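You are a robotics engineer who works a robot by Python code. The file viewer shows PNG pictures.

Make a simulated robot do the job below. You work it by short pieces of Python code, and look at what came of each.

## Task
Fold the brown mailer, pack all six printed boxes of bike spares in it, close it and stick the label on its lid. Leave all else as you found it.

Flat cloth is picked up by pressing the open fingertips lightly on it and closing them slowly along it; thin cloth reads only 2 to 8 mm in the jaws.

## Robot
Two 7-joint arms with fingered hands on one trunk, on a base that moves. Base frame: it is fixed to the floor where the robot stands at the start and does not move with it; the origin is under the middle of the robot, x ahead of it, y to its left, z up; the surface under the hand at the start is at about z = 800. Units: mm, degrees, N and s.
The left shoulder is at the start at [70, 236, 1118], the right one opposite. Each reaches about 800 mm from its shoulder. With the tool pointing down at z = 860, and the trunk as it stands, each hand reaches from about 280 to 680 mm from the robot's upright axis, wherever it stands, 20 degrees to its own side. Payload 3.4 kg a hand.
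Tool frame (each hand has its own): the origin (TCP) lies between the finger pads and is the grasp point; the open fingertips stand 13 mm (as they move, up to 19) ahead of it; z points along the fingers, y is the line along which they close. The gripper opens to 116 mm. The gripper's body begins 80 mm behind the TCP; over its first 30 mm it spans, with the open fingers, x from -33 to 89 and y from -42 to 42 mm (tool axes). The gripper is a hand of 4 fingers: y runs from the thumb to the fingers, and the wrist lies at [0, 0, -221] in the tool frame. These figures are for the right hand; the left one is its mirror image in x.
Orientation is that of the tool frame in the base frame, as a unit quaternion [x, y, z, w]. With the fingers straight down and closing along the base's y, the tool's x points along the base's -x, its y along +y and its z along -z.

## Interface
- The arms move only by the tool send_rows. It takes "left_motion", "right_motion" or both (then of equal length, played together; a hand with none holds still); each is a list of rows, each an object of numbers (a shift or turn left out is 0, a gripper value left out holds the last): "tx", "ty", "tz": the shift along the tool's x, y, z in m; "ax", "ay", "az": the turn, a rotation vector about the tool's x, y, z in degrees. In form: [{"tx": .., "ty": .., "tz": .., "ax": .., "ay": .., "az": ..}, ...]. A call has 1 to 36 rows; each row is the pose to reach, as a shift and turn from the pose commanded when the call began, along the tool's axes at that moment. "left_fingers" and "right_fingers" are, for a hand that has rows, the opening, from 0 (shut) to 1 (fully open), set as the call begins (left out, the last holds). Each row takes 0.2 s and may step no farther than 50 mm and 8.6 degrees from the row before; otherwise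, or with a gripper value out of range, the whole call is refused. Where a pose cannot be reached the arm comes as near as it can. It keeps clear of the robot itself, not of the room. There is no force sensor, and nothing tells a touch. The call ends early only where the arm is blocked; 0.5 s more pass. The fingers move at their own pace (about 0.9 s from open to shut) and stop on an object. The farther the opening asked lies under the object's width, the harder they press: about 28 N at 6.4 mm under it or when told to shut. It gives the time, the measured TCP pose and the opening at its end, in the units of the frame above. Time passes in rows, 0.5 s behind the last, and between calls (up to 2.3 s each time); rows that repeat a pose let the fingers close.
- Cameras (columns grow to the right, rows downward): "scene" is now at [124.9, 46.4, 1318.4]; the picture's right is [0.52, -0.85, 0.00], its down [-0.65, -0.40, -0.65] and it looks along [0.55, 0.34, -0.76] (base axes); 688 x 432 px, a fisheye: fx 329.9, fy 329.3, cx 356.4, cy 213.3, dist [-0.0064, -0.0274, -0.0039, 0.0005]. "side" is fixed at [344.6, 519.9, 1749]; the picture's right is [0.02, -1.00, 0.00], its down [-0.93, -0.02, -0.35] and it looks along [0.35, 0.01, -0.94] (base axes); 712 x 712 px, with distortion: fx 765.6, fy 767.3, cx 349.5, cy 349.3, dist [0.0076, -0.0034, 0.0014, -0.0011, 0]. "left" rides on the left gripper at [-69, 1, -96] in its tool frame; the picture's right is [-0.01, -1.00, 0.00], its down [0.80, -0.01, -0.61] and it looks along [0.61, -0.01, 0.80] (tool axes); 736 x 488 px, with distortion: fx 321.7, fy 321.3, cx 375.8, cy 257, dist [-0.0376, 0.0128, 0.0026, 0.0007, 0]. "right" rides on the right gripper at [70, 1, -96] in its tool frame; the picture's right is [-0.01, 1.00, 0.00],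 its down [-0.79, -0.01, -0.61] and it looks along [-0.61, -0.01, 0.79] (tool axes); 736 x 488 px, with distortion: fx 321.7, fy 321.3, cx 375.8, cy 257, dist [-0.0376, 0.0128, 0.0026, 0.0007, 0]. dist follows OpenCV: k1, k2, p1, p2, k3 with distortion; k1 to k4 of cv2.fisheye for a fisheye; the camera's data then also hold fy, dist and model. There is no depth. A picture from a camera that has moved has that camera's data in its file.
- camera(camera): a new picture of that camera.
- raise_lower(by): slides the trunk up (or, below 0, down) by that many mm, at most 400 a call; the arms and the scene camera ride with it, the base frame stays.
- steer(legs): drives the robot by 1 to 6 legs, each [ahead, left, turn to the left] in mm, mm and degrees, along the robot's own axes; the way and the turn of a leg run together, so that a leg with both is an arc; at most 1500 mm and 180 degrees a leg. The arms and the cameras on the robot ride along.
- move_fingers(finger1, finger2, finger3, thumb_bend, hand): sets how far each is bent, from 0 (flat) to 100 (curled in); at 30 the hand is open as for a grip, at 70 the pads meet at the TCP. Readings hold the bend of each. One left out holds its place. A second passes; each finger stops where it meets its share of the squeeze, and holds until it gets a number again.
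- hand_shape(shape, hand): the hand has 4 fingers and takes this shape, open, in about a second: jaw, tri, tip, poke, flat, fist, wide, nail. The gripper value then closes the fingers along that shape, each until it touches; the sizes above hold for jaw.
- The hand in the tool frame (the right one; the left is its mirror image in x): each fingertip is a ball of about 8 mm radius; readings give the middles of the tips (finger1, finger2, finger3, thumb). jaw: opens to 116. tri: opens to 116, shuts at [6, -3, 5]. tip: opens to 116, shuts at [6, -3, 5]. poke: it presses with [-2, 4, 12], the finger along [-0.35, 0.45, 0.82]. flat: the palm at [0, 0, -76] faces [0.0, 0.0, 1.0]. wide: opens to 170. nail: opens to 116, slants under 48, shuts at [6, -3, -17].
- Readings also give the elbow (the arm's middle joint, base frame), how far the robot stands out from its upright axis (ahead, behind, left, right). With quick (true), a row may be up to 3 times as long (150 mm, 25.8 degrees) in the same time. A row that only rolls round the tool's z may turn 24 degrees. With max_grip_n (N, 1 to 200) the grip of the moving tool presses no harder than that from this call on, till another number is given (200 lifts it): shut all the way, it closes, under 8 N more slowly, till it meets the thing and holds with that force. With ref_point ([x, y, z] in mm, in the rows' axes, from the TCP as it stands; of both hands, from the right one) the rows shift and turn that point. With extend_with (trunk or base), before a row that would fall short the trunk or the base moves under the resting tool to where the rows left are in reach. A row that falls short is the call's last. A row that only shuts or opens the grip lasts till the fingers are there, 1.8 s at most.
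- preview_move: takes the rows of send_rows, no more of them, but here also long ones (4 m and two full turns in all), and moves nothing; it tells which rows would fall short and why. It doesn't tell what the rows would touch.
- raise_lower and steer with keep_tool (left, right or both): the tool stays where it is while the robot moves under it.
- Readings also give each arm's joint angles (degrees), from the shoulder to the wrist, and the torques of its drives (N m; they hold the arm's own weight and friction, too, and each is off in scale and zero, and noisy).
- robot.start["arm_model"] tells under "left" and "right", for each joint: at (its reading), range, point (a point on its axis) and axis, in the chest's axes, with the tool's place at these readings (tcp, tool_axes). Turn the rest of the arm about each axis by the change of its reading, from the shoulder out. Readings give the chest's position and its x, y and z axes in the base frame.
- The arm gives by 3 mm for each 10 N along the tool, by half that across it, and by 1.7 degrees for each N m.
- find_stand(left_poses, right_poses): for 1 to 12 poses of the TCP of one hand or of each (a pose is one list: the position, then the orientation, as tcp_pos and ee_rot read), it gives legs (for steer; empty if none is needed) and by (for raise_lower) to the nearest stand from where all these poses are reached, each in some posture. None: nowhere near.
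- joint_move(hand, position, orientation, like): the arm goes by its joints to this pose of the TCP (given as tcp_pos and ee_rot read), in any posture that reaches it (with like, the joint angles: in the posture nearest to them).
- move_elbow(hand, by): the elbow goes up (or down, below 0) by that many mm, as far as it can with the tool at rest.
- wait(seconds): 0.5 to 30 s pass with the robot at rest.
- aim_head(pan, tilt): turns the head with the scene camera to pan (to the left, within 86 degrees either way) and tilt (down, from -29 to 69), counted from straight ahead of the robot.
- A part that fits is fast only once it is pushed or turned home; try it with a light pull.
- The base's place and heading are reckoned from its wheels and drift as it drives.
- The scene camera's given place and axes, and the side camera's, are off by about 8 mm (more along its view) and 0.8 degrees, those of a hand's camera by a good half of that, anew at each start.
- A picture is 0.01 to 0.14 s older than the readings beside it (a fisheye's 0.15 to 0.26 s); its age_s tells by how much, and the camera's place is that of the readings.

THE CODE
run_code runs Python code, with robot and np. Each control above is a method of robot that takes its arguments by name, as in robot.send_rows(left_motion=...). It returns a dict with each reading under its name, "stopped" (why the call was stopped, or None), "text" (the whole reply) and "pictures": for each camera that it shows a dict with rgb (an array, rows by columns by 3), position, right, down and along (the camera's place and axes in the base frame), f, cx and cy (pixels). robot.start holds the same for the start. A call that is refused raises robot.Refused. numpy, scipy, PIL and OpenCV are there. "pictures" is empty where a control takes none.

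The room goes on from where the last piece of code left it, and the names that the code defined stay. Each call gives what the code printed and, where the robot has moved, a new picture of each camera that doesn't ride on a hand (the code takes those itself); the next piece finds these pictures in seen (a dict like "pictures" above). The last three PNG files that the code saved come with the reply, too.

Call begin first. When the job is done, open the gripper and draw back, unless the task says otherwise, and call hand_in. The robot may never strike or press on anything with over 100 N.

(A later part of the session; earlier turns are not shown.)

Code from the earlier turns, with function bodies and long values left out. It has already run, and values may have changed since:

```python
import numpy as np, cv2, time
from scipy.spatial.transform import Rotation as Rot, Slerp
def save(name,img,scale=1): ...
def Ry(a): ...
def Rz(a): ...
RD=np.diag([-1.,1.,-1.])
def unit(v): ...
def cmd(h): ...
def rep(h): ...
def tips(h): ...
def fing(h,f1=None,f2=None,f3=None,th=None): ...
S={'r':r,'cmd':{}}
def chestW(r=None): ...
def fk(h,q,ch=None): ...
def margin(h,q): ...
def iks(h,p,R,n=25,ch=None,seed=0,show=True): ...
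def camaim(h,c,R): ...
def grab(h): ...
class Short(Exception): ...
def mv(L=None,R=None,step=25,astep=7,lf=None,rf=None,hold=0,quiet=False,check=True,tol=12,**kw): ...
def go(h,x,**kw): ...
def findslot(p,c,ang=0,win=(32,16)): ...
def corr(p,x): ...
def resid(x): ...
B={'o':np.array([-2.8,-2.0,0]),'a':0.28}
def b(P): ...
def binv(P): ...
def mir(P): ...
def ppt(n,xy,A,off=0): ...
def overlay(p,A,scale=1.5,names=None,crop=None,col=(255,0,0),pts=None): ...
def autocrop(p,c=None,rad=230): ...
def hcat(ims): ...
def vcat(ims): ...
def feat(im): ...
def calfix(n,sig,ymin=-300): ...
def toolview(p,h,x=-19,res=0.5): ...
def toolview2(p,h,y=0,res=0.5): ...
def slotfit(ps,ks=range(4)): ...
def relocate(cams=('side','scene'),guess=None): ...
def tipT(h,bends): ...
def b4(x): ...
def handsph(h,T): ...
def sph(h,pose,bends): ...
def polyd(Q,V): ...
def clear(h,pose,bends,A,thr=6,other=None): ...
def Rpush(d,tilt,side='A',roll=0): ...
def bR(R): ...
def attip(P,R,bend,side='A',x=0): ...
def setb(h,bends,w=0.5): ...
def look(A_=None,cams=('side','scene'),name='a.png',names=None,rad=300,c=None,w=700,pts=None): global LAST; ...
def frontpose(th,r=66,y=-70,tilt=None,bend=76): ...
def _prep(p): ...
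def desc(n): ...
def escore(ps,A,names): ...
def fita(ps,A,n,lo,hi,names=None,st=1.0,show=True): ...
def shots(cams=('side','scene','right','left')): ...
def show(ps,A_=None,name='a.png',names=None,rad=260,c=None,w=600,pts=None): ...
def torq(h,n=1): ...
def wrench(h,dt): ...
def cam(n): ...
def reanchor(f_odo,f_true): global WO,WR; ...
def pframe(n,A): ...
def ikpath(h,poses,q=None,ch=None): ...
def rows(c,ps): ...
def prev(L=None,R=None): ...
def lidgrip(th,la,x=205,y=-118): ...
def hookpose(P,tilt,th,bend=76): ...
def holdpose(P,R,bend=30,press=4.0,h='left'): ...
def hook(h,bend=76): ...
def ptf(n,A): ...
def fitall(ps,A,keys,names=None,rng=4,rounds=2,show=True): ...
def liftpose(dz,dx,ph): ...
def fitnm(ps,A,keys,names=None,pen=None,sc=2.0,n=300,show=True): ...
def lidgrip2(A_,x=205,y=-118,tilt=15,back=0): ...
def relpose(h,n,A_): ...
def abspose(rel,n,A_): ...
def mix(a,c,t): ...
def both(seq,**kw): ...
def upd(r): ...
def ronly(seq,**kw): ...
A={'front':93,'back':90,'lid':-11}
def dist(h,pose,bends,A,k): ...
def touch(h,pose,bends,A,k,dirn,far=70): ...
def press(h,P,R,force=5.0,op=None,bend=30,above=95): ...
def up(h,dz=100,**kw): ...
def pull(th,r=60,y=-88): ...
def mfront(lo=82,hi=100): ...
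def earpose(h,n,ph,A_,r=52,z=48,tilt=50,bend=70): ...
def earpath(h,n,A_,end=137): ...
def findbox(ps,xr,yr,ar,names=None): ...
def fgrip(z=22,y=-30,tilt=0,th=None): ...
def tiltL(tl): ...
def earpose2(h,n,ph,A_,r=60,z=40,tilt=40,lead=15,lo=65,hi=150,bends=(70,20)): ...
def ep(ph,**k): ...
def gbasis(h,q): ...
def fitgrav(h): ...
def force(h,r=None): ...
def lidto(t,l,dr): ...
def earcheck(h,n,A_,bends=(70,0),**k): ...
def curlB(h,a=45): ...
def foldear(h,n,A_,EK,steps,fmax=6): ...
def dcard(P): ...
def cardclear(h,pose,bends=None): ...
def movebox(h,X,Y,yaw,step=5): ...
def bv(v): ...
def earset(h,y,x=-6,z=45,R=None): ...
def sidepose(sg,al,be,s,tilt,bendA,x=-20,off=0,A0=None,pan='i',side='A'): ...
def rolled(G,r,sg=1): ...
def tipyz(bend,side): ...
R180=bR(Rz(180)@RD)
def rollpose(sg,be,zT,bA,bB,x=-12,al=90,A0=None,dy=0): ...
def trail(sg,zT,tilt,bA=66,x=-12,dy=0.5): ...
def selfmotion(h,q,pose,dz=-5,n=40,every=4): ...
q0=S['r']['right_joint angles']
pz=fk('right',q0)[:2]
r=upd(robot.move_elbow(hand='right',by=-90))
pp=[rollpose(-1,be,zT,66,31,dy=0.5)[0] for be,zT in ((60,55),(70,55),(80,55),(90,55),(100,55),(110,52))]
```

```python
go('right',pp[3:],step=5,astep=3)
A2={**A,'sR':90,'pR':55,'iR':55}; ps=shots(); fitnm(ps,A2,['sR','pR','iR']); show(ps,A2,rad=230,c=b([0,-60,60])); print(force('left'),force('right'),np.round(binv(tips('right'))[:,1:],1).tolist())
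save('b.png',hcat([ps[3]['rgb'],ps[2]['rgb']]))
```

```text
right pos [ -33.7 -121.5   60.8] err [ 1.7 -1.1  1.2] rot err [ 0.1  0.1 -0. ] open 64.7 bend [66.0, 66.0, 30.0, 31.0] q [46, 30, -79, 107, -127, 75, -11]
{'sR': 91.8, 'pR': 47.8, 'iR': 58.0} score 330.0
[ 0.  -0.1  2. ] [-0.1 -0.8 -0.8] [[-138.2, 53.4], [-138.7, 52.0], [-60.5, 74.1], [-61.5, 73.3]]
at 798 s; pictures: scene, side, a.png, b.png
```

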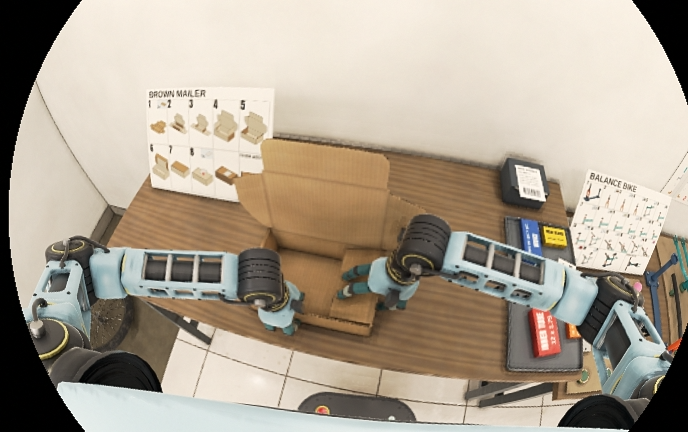

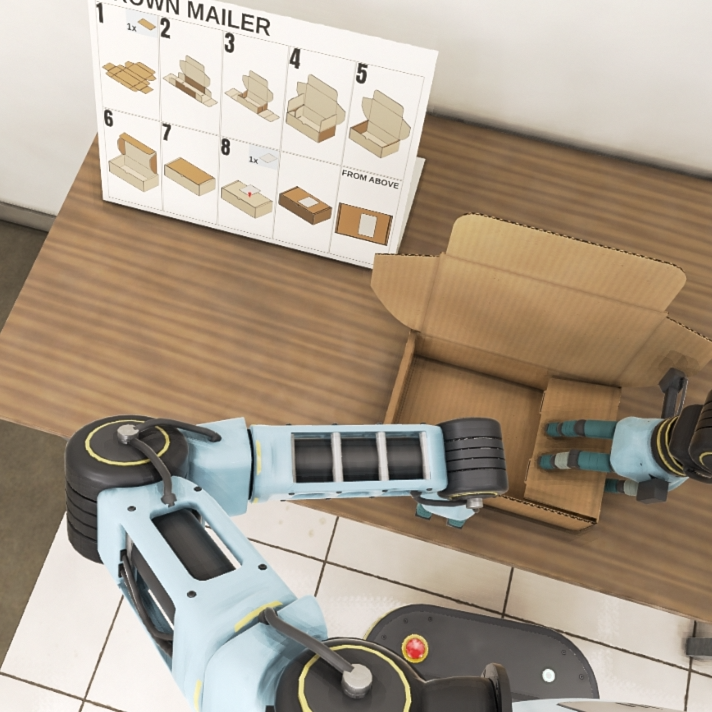

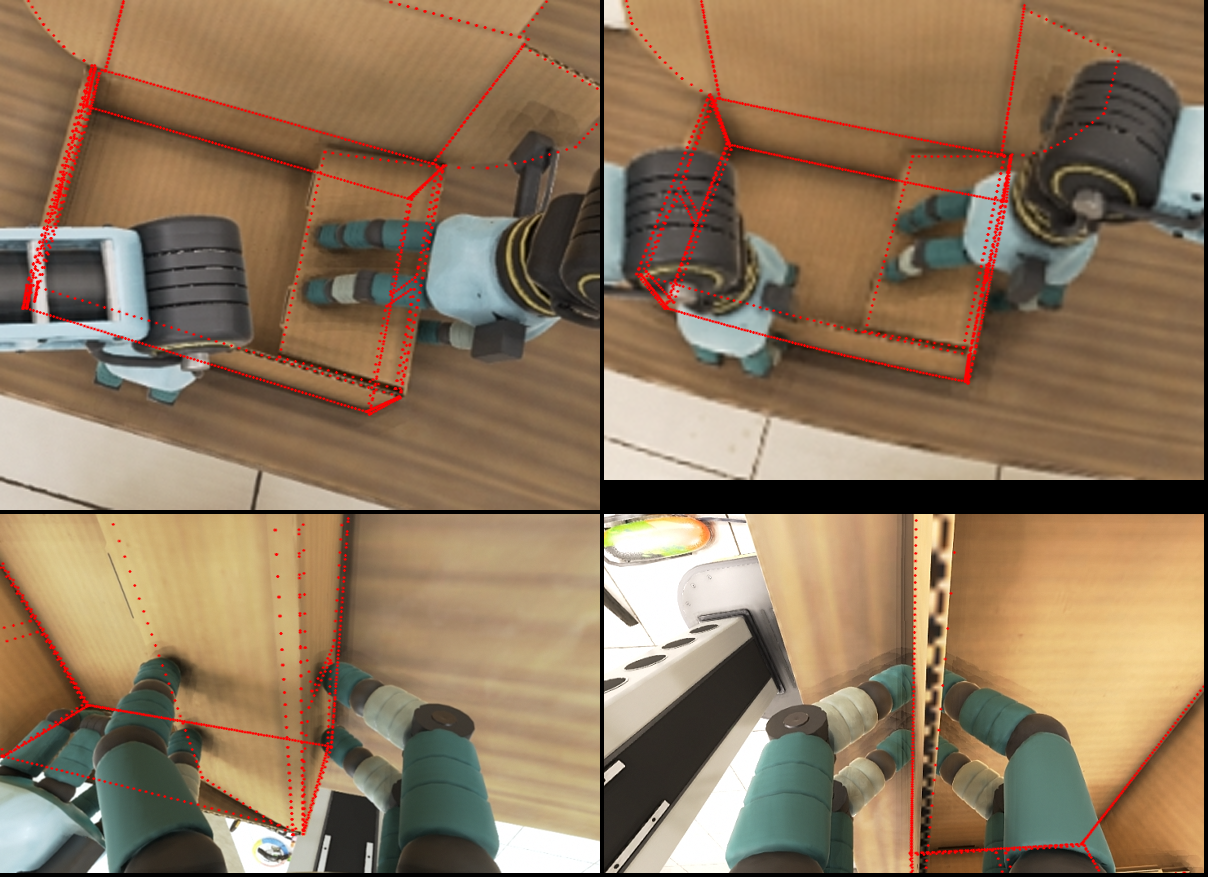

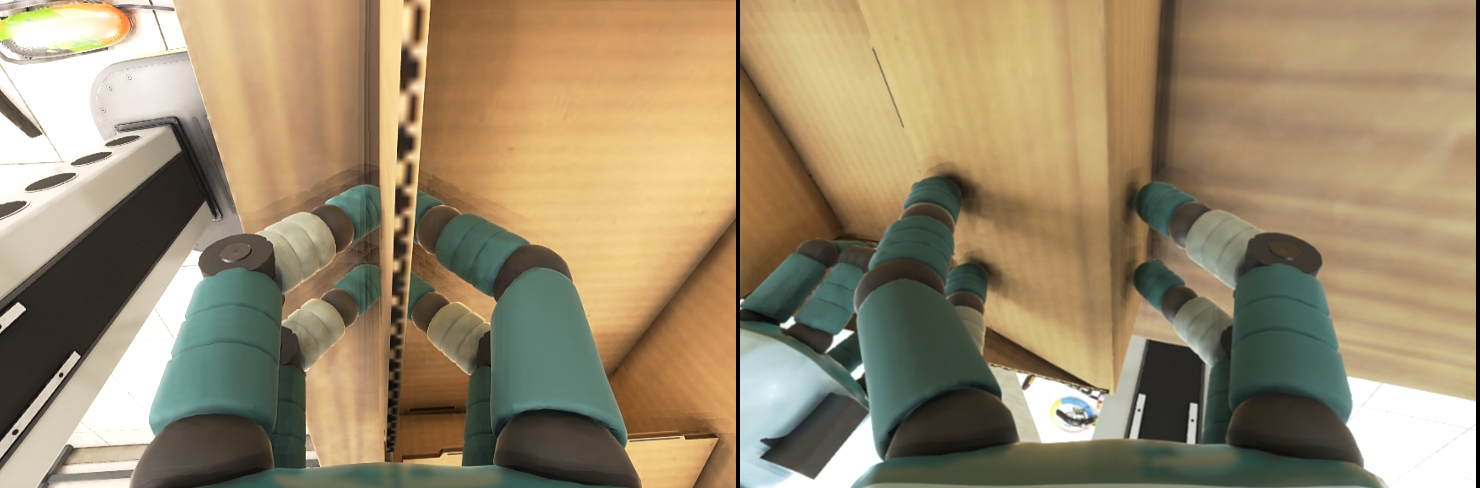

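```python
for zT,tilt,bB in [(49,9,40),(42,6,47),(35,3,53),(29,-2,57)]:
    go('right',trail(-1,zT,tilt),step=5,astep=3,quiet=True)
    r=fing('right',None,None,bB,bB); print(r['right_bend'],np.round(binv(tips('right'))[:,1:],1).tolist(),force('right'))
A2.update(pR=80,iR=80); ps=shots(); fitnm(ps,A2,['X','Y','yaw','sR','pR','iR']); show(ps,A2,rad=230,c=b([0,-60,60])); print(force('left'),force('right'))
save('b.png',hcat([ps[3]['rgb'],ps[2]['rgb']]))
```

```text
[66.0, 66.0, 38.0, 42.0] [[-137.5, 50.1], [-136.1, 50.5], [-70.4, 60.9], [-69.1, 62.7]] [ 0.2 -1.1 -1.6]
[66.0, 66.0, 47.0, 47.0] [[-138.2, 41.7], [-138.8, 40.4], [-82.3, 47.0], [-82.6, 47.3]] [-0.1 -1.1 -0.1]
[66.0, 66.0, 53.0, 57.0] [[-137.2, 35.6], [-138.4, 34.7], [-91.4, 36.7], [-95.7, 35.1]] [ 0.3 -1.3  0.3]
[66.0, 66.0, 57.0, 57.0] [[-138.9, 28.1], [-139.4, 27.8], [-97.8, 26.2], [-97.2, 26.4]] [ 0.1 -1.8  0.4]
{'X': -23.7, 'Y': 5.0, 'yaw': -0.9, 'sR': 94.5, 'pR': 81.6, 'iR': 80.8} score 296.9
[0.4 2.1 1.2] [ 0.1 -1.8  0.4]
at 809 s; pictures: scene, side, a.png, b.png
```

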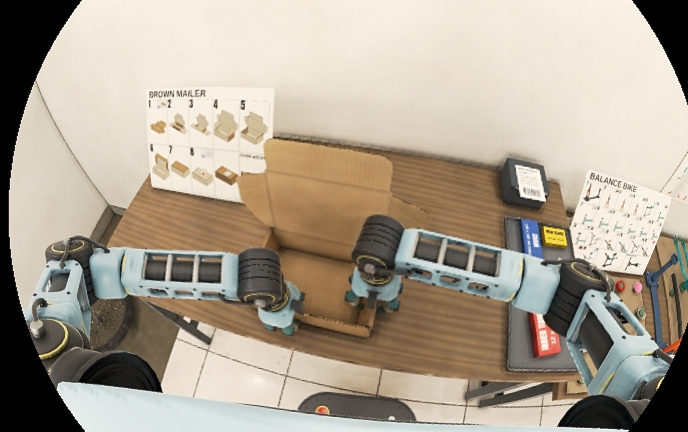

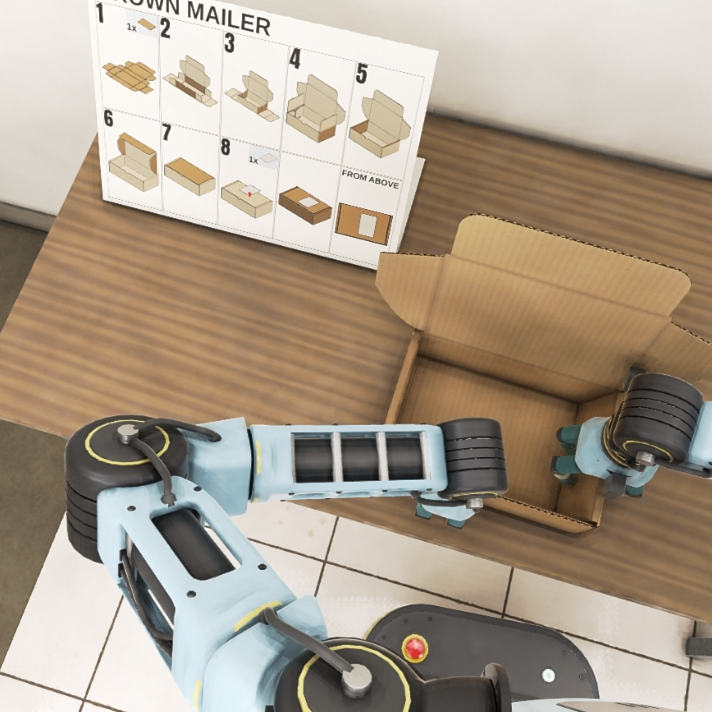

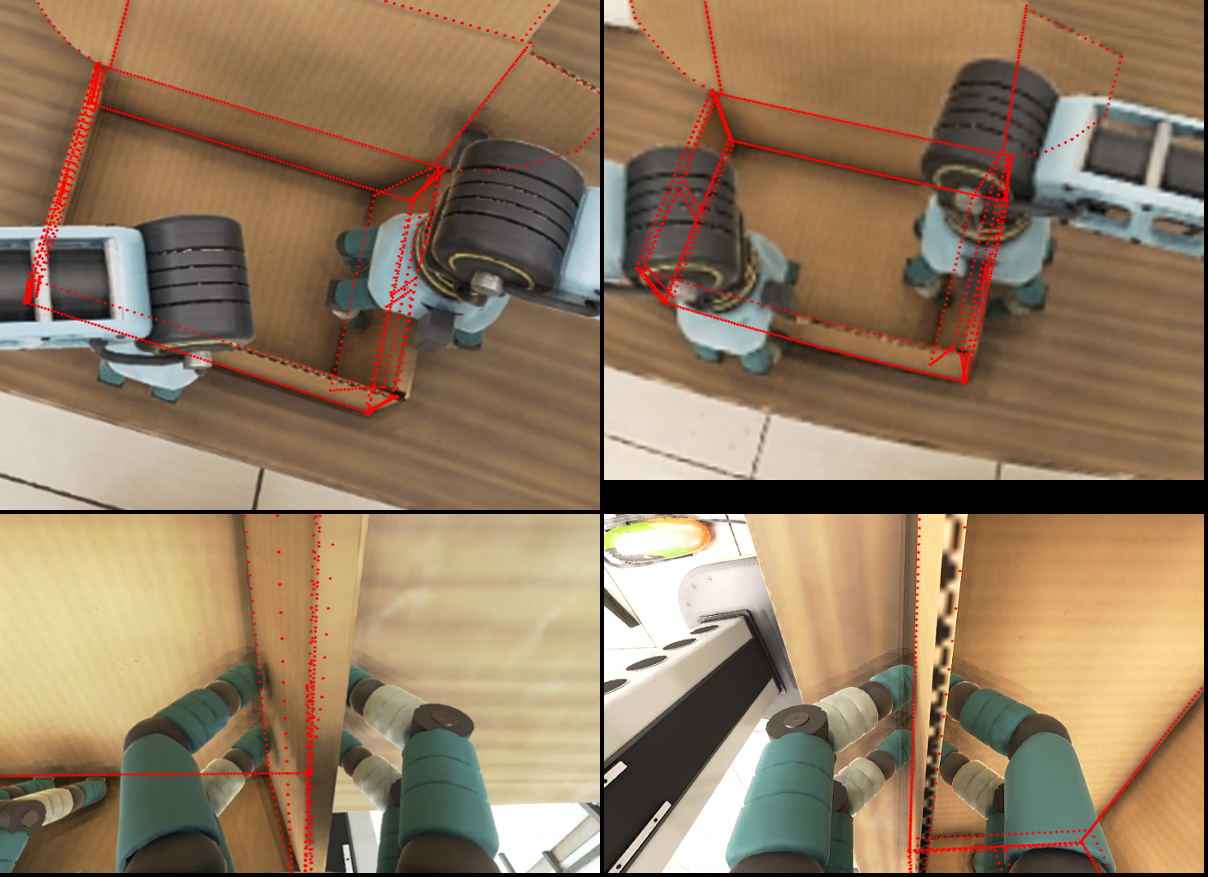

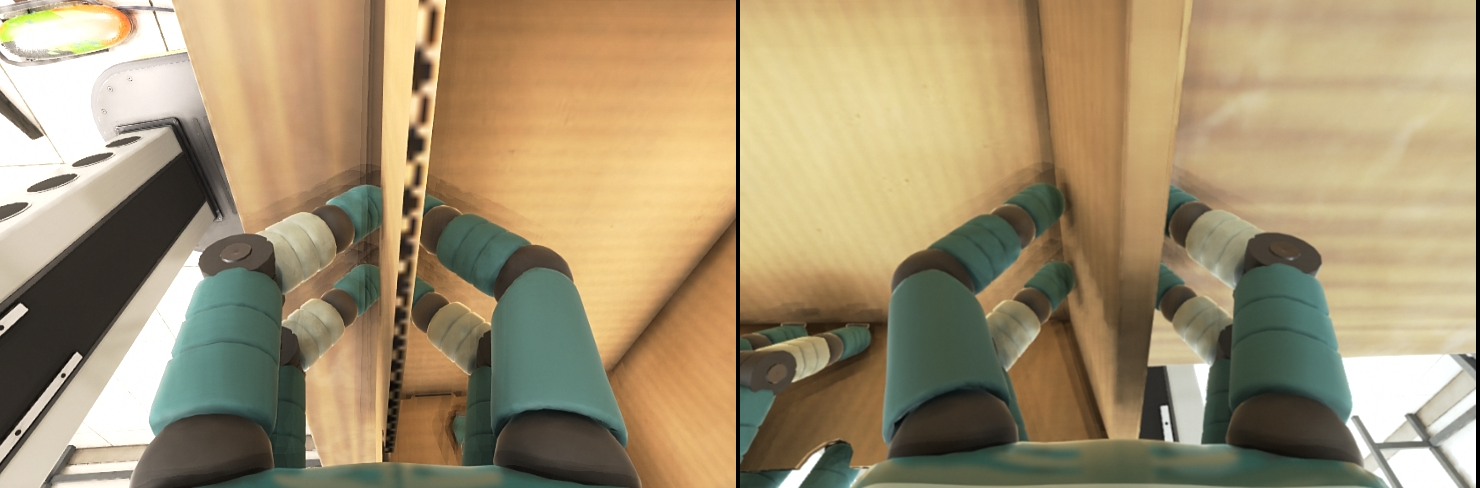

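```python
B['o'],B['a']=np.array([-23.7,4.6,0]),-0.2
P_=(b([-12,-123.5,30]),bR(Rpush([0,1],-5,'A')))
go('right',P_,step=4,astep=3,quiet=True); print(np.round(binv(tips('right'))[:,1:],1).tolist(),force('right'))
go('right',(b([-12,-125,31.5]),P_[1]),rf=0,hold=6,max_grip_n=200); print(np.round(binv(tips('right'))[:,1:],1).tolist(),force('right'))
A2.update(sR=90,pR=90,iR=90); ps=shots(); show(ps,A2,rad=230,c=b([0,-60,60]))
save('b.png',hcat([ps[3]['rgb'],ps[2]['rgb']]))
```

```text
[[-137.9, 26.5], [-137.6, 27.3], [-94.7, 22.9], [-96.2, 23.7]] [-0.9 -4.5 -3.2]
right pos [ -33.5 -122.7   29.7] err [ 2.6 -2.4 -1.8] rot err [-0.4 -0.1 -0.2] open 19.6 bend [72.0, 73.0, 66.0, 62.0] q [50, 15, -86, 92, -129, 90, -6]
[[-132.4, 28.2], [-131.5, 28.1], [-112.8, 26.2], [-113.2, 27.3]] [-2.1  3.7  1.3]
at 812 s; pictures: scene, side, a.png, b.png
```

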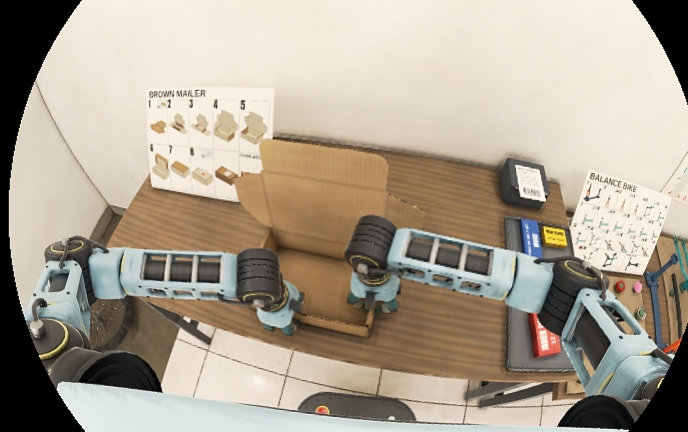

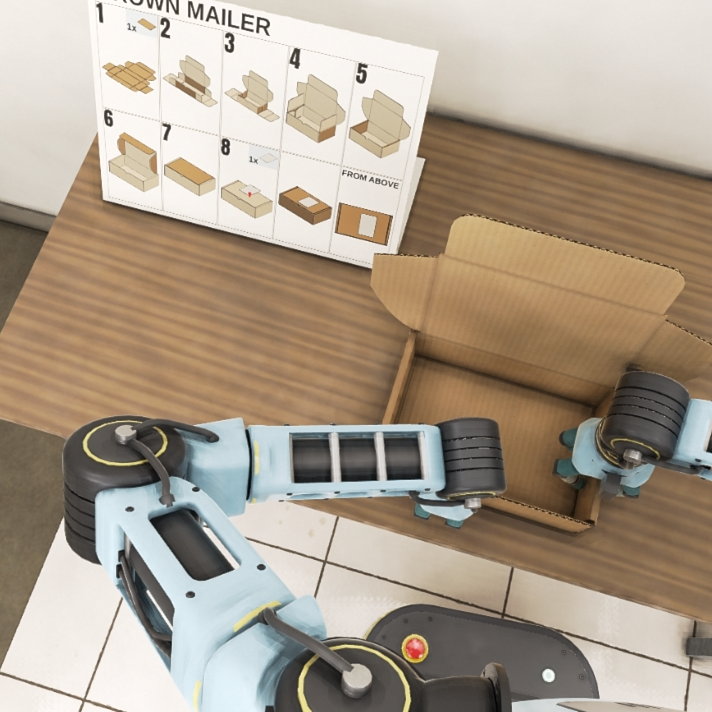

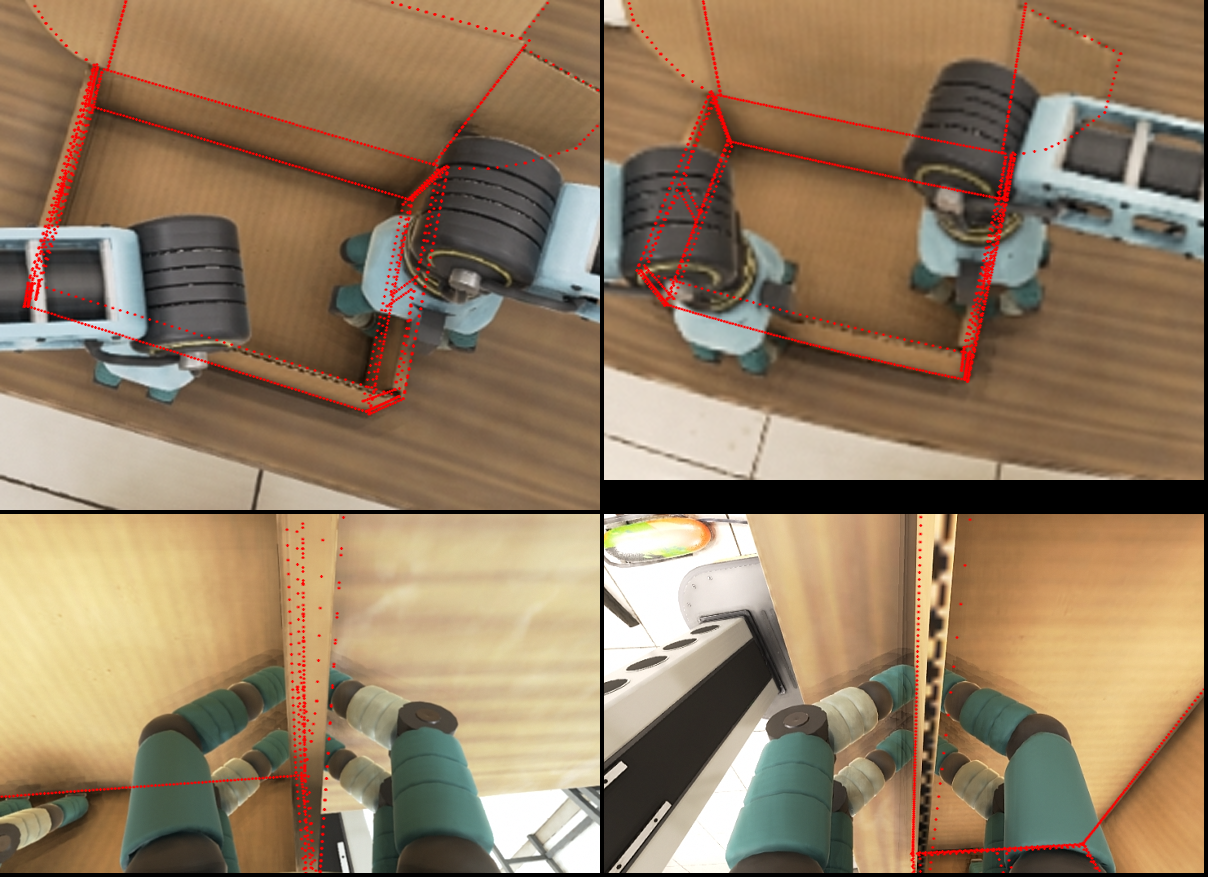

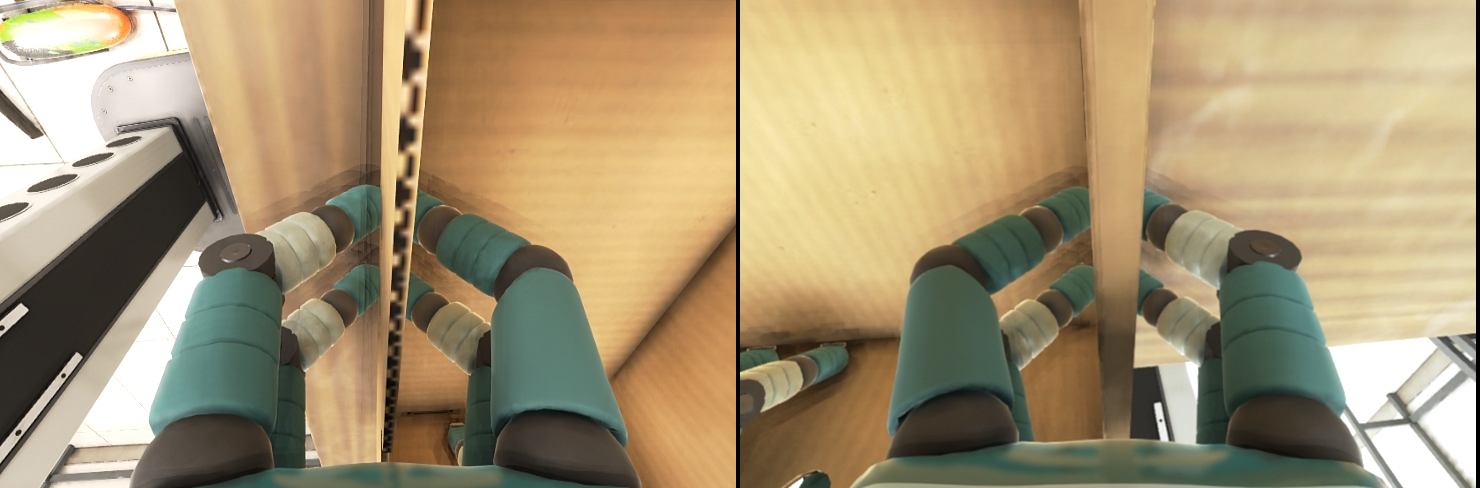

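```python
p,R=cmd('right')
go('right',(p+[0,-1,0],R),rf=0.2,hold=3,quiet=True)
go('right',(p+[0,0,2],R180),rf=0.55,hold=3,quiet=True); up('right',85)
A.update(sR=90,pR=90,iR=90,eFR=90,eBR=90,front=90)
ps=shots(); fitnm(ps,A,['X','Y','yaw','back','lid']); show(ps,A,rad=230,c=b([0,-30,60])); print(force('left'),force('right'))
save('b.png',hcat([ps[3]['rgb'],ps[2]['rgb']]))
```

```text
{'X': -23.7, 'Y': 5.1, 'yaw': -0.0, 'back': 89.5, 'lid': -9.1} score 319.0
[ 0.3 -0.2  1.2] [ 0.  -0.5  1.4]
at 816 s; pictures: scene, side, a.png, b.png
```

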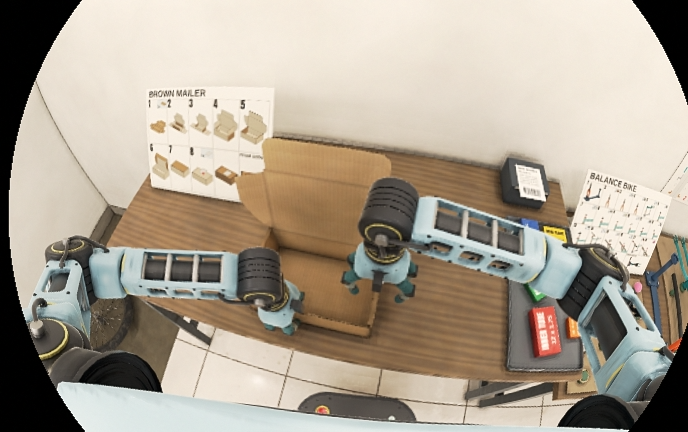

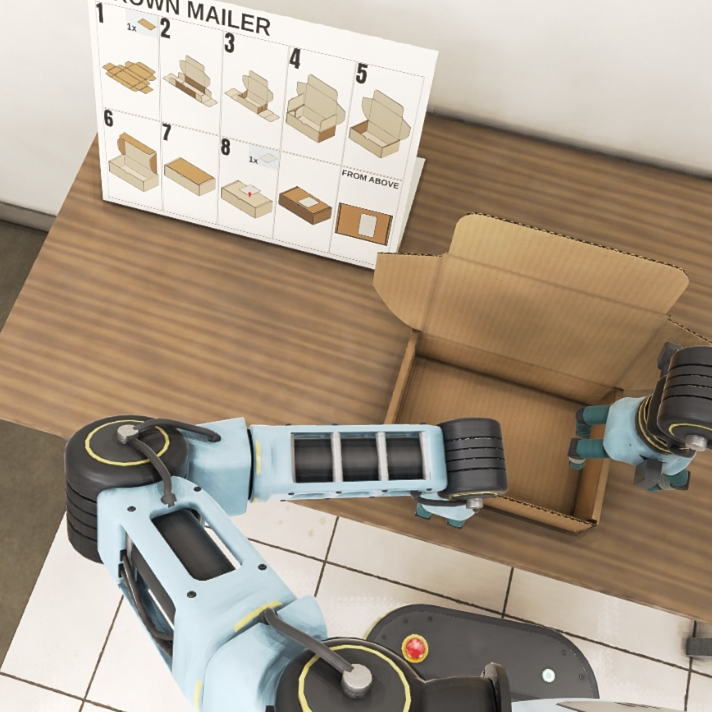

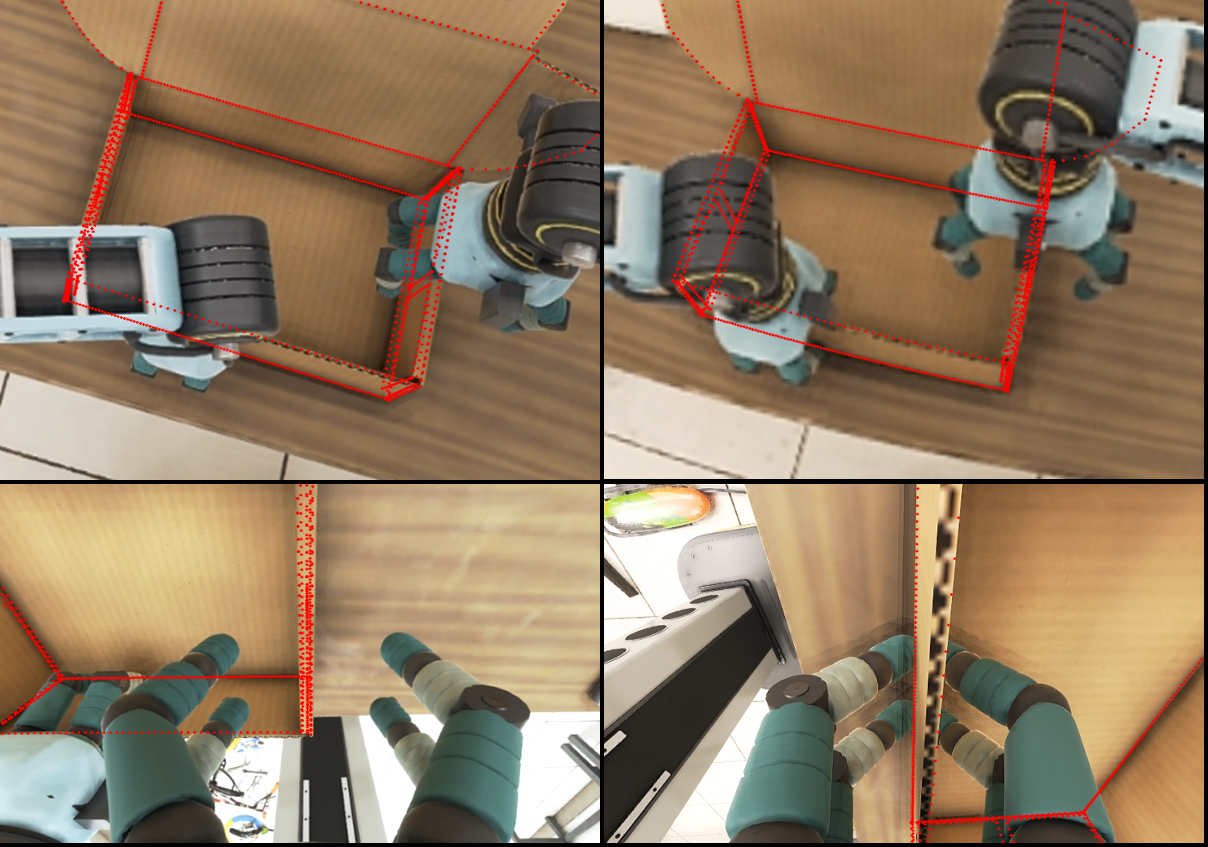

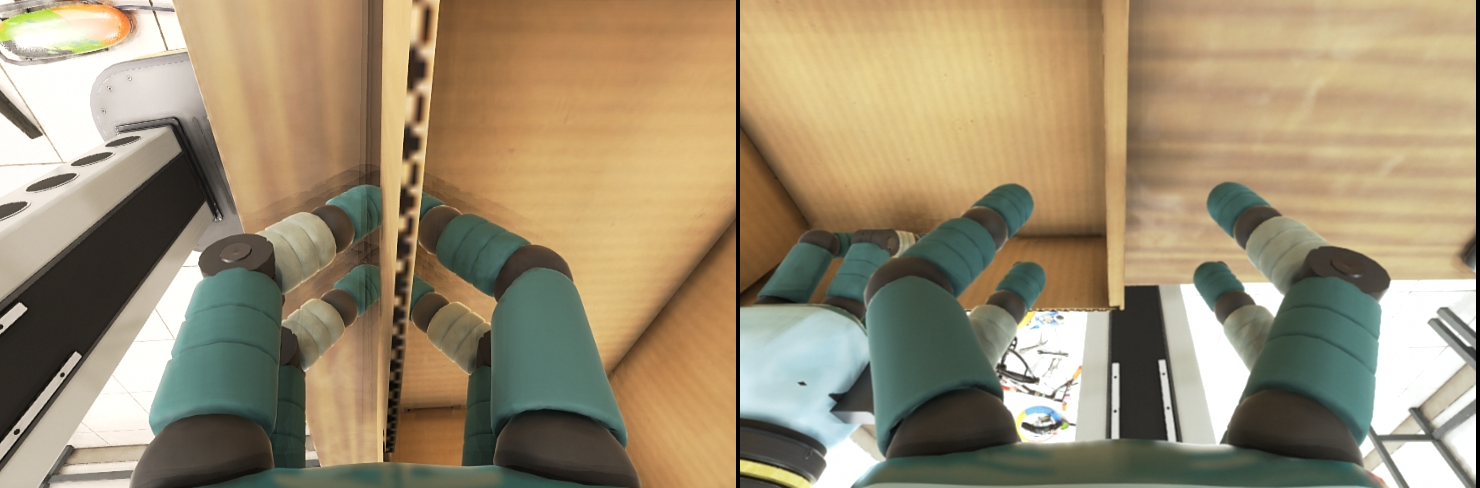

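```python
def lookpose(h,target,campos,yawup):
    """hand pose so that its camera at campos looks at target; image 'down' roughly along yawup"""
    sx=1 if h=='right' else -1
    al=unit(np.array(target,float)-campos); dn=np.array(yawup,float); dn=unit(dn-al*(dn@al)); rt=np.cross(dn,al)
    C=np.c_[rt,dn,al]
    alT=unit([-0.61*sx,0,0.79]); dnT=unit([-0.79*sx,0,-0.61]); T=np.c_[np.cross(dnT,alT),dnT,alT]
    R=C@T.T; return (np.array(campos,float)-R@[70*sx,1,-96],R)
for tgt,cp in (((60,-520,20),(0,-520,330)),):
    for dn in ((-1,0,0),(1,0,0),(0,1,0),(0,-1,0)):
        P_=lookpose('right',tgt,np.array(cp,float),dn); print(dn,np.round(P_[0]),np.round(P_[1][:,2],2)); iks('right',*P_,n=8)
print(chestW()[0]); print(fk('right',S['r']['right_joint angles'])[2][:2])
```

```text
(-1, 0, 0) [  26. -519.  214.] [ 0.75  0.   -0.66]
  q [-36, 20, 39, 142, -140, 67, -90] margin 2 elbow [-424. -501.  250.] wrist [-140. -519.  360.]
  q [-9, 136, -46, 142, 149, 36, 64] margin 2 elbow [-236. -577.  644.] wrist [-140. -519.  360.]
  q [-29, 11, 40, 142, 38, -73, 81] margin 2 elbow [-406. -459.  223.] wrist [-140. -519.  360.]
  q [89, 123, -116, 142, -151, 35, -36] margin 2 elbow [-405. -636.  457.] wrist [-140. -519.  360.]
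  q [93, 124, -118, 142, 31, -36, 140] margin 2 elbow [-410. -633.  446.] wrist [-140. -519.  360.]
  q [125, -4, 137, 142, -38, -73, -58] margin 2 elbow [ -72. -354.  608.] wrist [-140. -519.  360.]
(1, 0, 0) [  19. -521.  213.] [-0.45  0.   -0.89]
  q [89, 72, -99, 89, -79, 105, 114] margin 10 elbow [-167. -615.  460.] wrist [ 119. -521.  411.]
  q [105, -17, 119, 89, 51, 82, 38] margin 6 elbow [ -51. -295.  524.] wrist [ 119. -521.  411.]
  q [102, -18, 115, 89, -126, -84, -144] margin 5 elbow [ -51. -289.  511.] wrist [ 119. -521.  411.]
(0, 1, 0) [  24. -523.  214.] [ 0.15 -0.61 -0.78]
  q [83, 76, -99, 127, -129, 106, 61] margin 9 elbow [-188. -627.  450.] wrist [ -10. -388.  386.]
  q [80, 76, -96, 127, 51, -107, -119] margin 8 elbow [-189. -627.  447.] wrist [ -10. -388.  386.]
  q [9, -15, 15, 127, 125, 103, -33] margin 8 elbow [-244. -306.  209.] wrist [ -10. -388.  386.]
  q [10, -17, 16, 127, -55, -102, 146] margin 6 elbow [-243. -300.  210.] wrist [ -10. -388.  386.]
(0, -1, 0) [  22. -517.  213.] [ 0.15  0.61 -0.78]
  q [-2, 116, -37, 101, -15, 52, 144] margin 28 elbow [-253. -628.  570.] wrist [ -12. -652.  385.]
  q [-27, 60, 35, 101, 103, -89, -1] margin 26 elbow [-313. -627.  348.] wrist [ -12. -652.  385.]
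  q [113, 6, 122, 102, -100, -91, -95] margin 24 elbow [ -49. -403.  558.] wrist [ -12. -652.  385.]
[-399.91 -149.82  466.3 ]
[[-314.09 -312.47  466.26]
 [-306.81 -378.97  466.17]]
at 816 s; pictures: none, as the robot has not moved
```

```python
RZ180=Rz(180)@RD
go('right',[(b([-20,-200,190]),None),(np.array([20,-400,210.]),RZ180),(np.array([60,-520,200.]),RZ180)],step=35,rf=1.0)
T1=cam('right')
go('right',(np.array([190,-520,200.]),Ry(8)@RZ180),step=35)
T2=cam('right')
save('a.png',vcat([T1['rgb'],T2['rgb']]))
p,R=cmd('left'); tp=p+R@[0,0,5]; R2=bR(Ry(3)@Rz(-B['a'])@R); go('left',(tp-R2@[0,0,5],R2),astep=1.5,quiet=True)
ps=movebox('left',-20,-130,0,step=8)
show(ps,name='b.png')
```

```text
right pos [  60.1 -519.3  198.5] err [ 0.1  0.7 -1.5] rot err [ 0.1  0.1 -0.1] open 115.9 bend [30.0, 30.0, 30.0, 29.0] q [54, 82, -59, 105, -96, 86, -62]
right pos [ 190.8 -519.3  200.6] err [0.8 0.7 0.6] rot err [0.3 0.6 0. ] open 115.9 bend [30.0, 30.0, 30.0, 29.0] q [72, 45, -62, 49, -108, 101, -83]
slots found 0 []
{'X': -19.8, 'Y': -127.9, 'yaw': -0.4, 'back': 89.4, 'front': 89.8} score 289.5
at 826 s; pictures: scene, side, a.png, b.png
```

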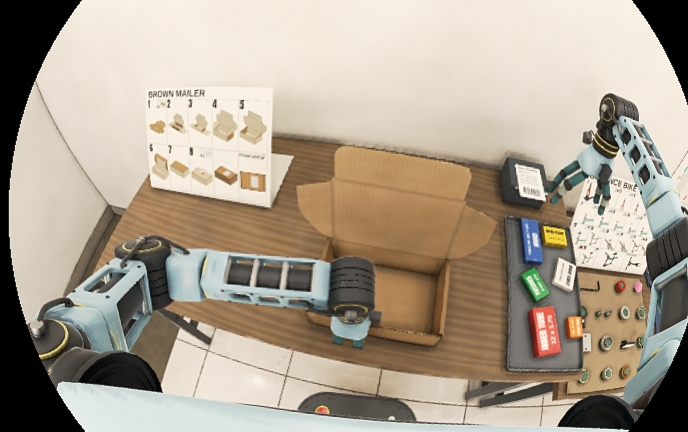

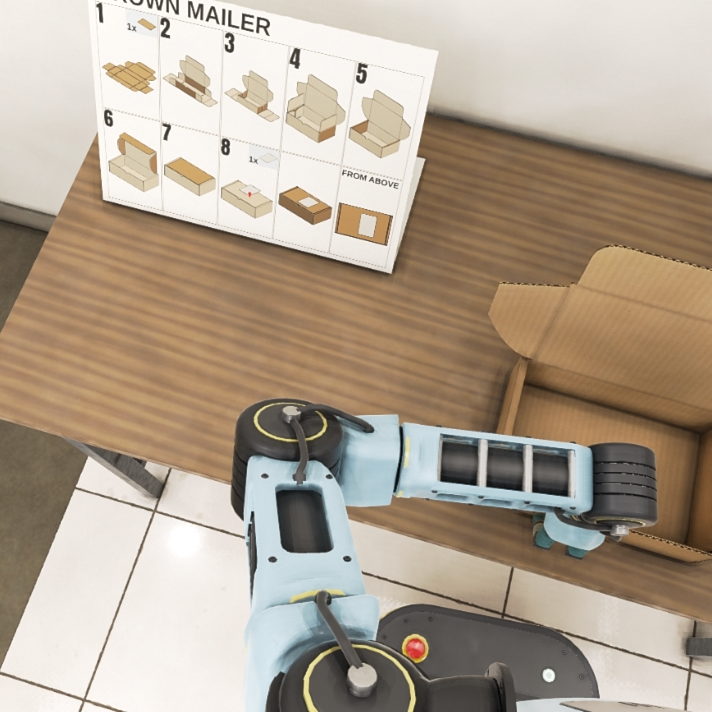

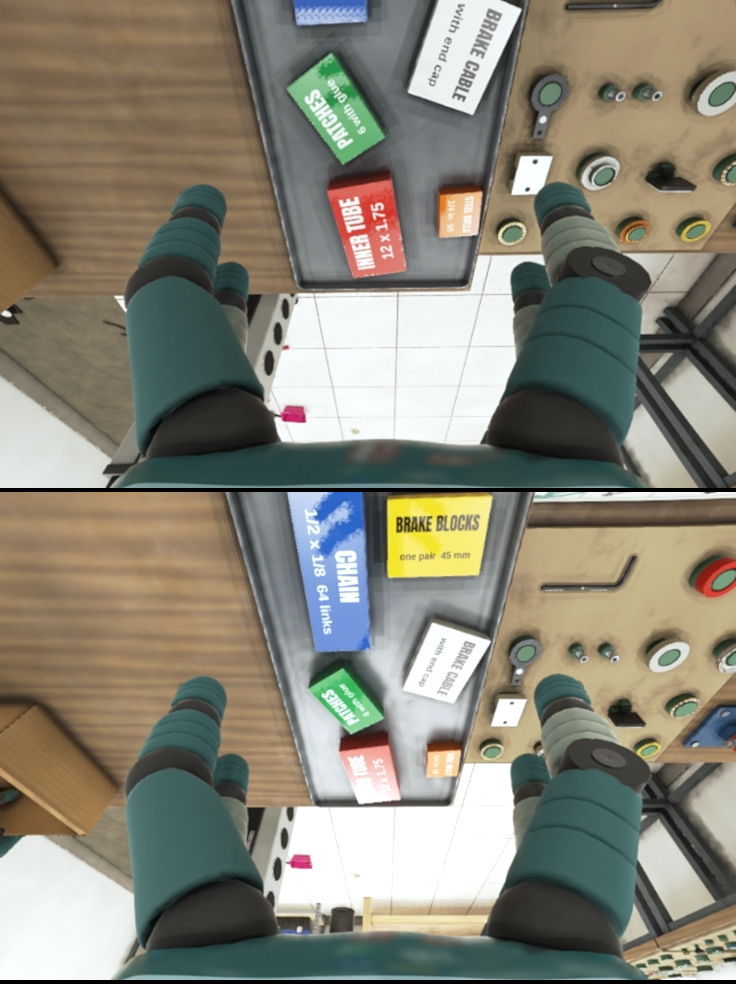

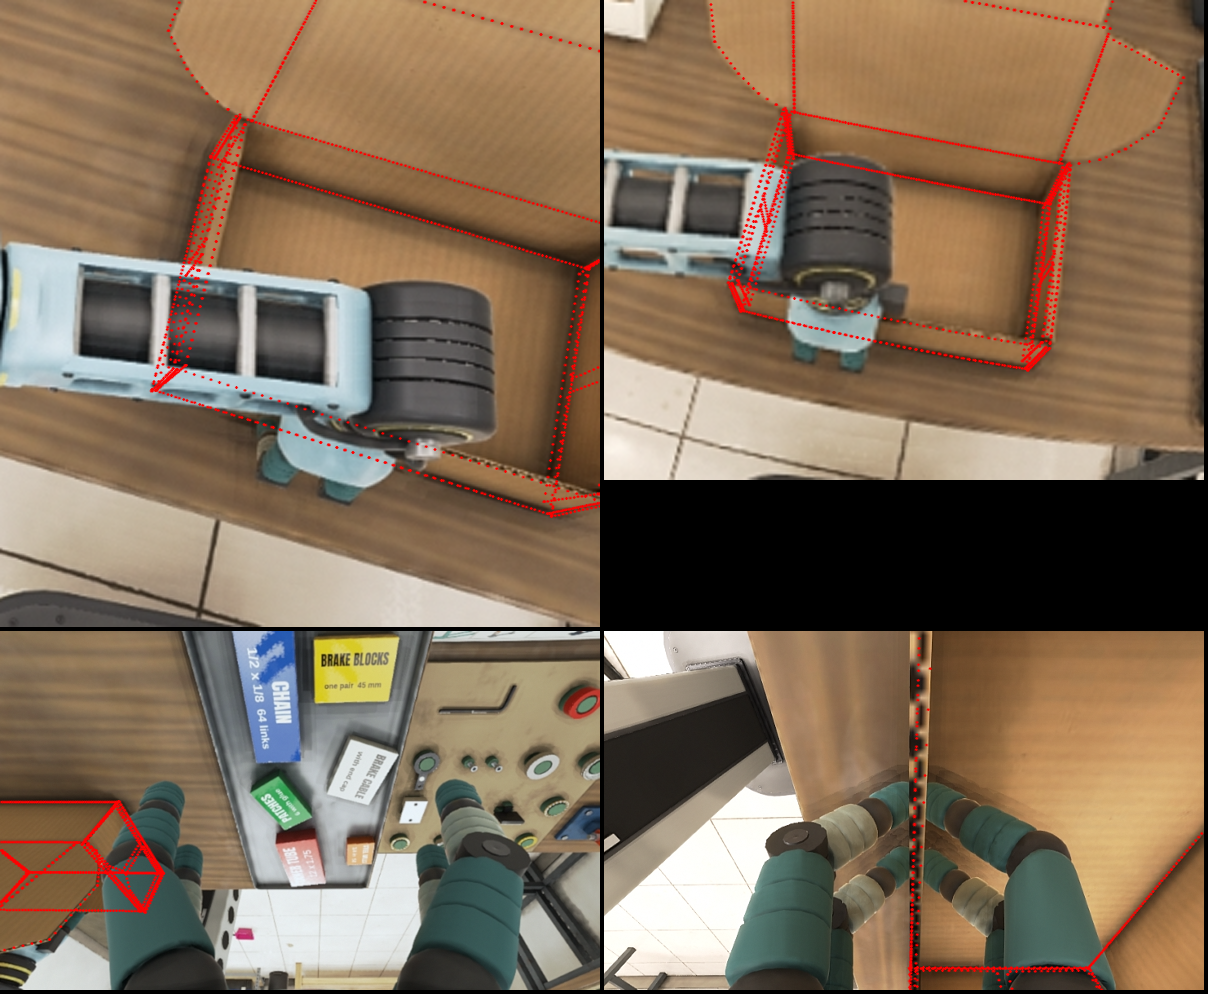

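```python
p,R=cmd('left'); go('left',(p,R),lf=0.45,hold=3,quiet=True); up('left',110); go('left',(np.array([-100,130,190.]),Rz(90)@RD),step=35,quiet=True)
RZ90=Rz(90)@RD
go('right',(np.array([190,-510,170.]),Rz(135)@RD),step=35,quiet=True)
go('right',(np.array([175,-540,170.]),RZ90),step=35); T3=cam('right')
go('right',(np.array([0,-560,170.]),RZ90),step=35); T4=cam('right')
T5=cam('scene')
save('a.png',vcat([T3['rgb'],T4['rgb']]))
```

```text
right pos [ 175.5 -539.4  170.2] err [0.5 0.6 0.2] rot err [ 0.1  0.2 -0.2] open 115.9 bend [30.0, 30.0, 30.0, 29.0] q [59, 56, -54, 67, -109, 92, 12]
right pos [   0.1 -558.   169.9] err [ 0.1  2.  -0.1] rot err [ 0.1  0.2 -0.2] open 115.9 bend [30.0, 30.0, 30.0, 29.0] q [38, 98, -56, 114, -91, 72, 24]
at 837 s; pictures: scene, side, a.png
```

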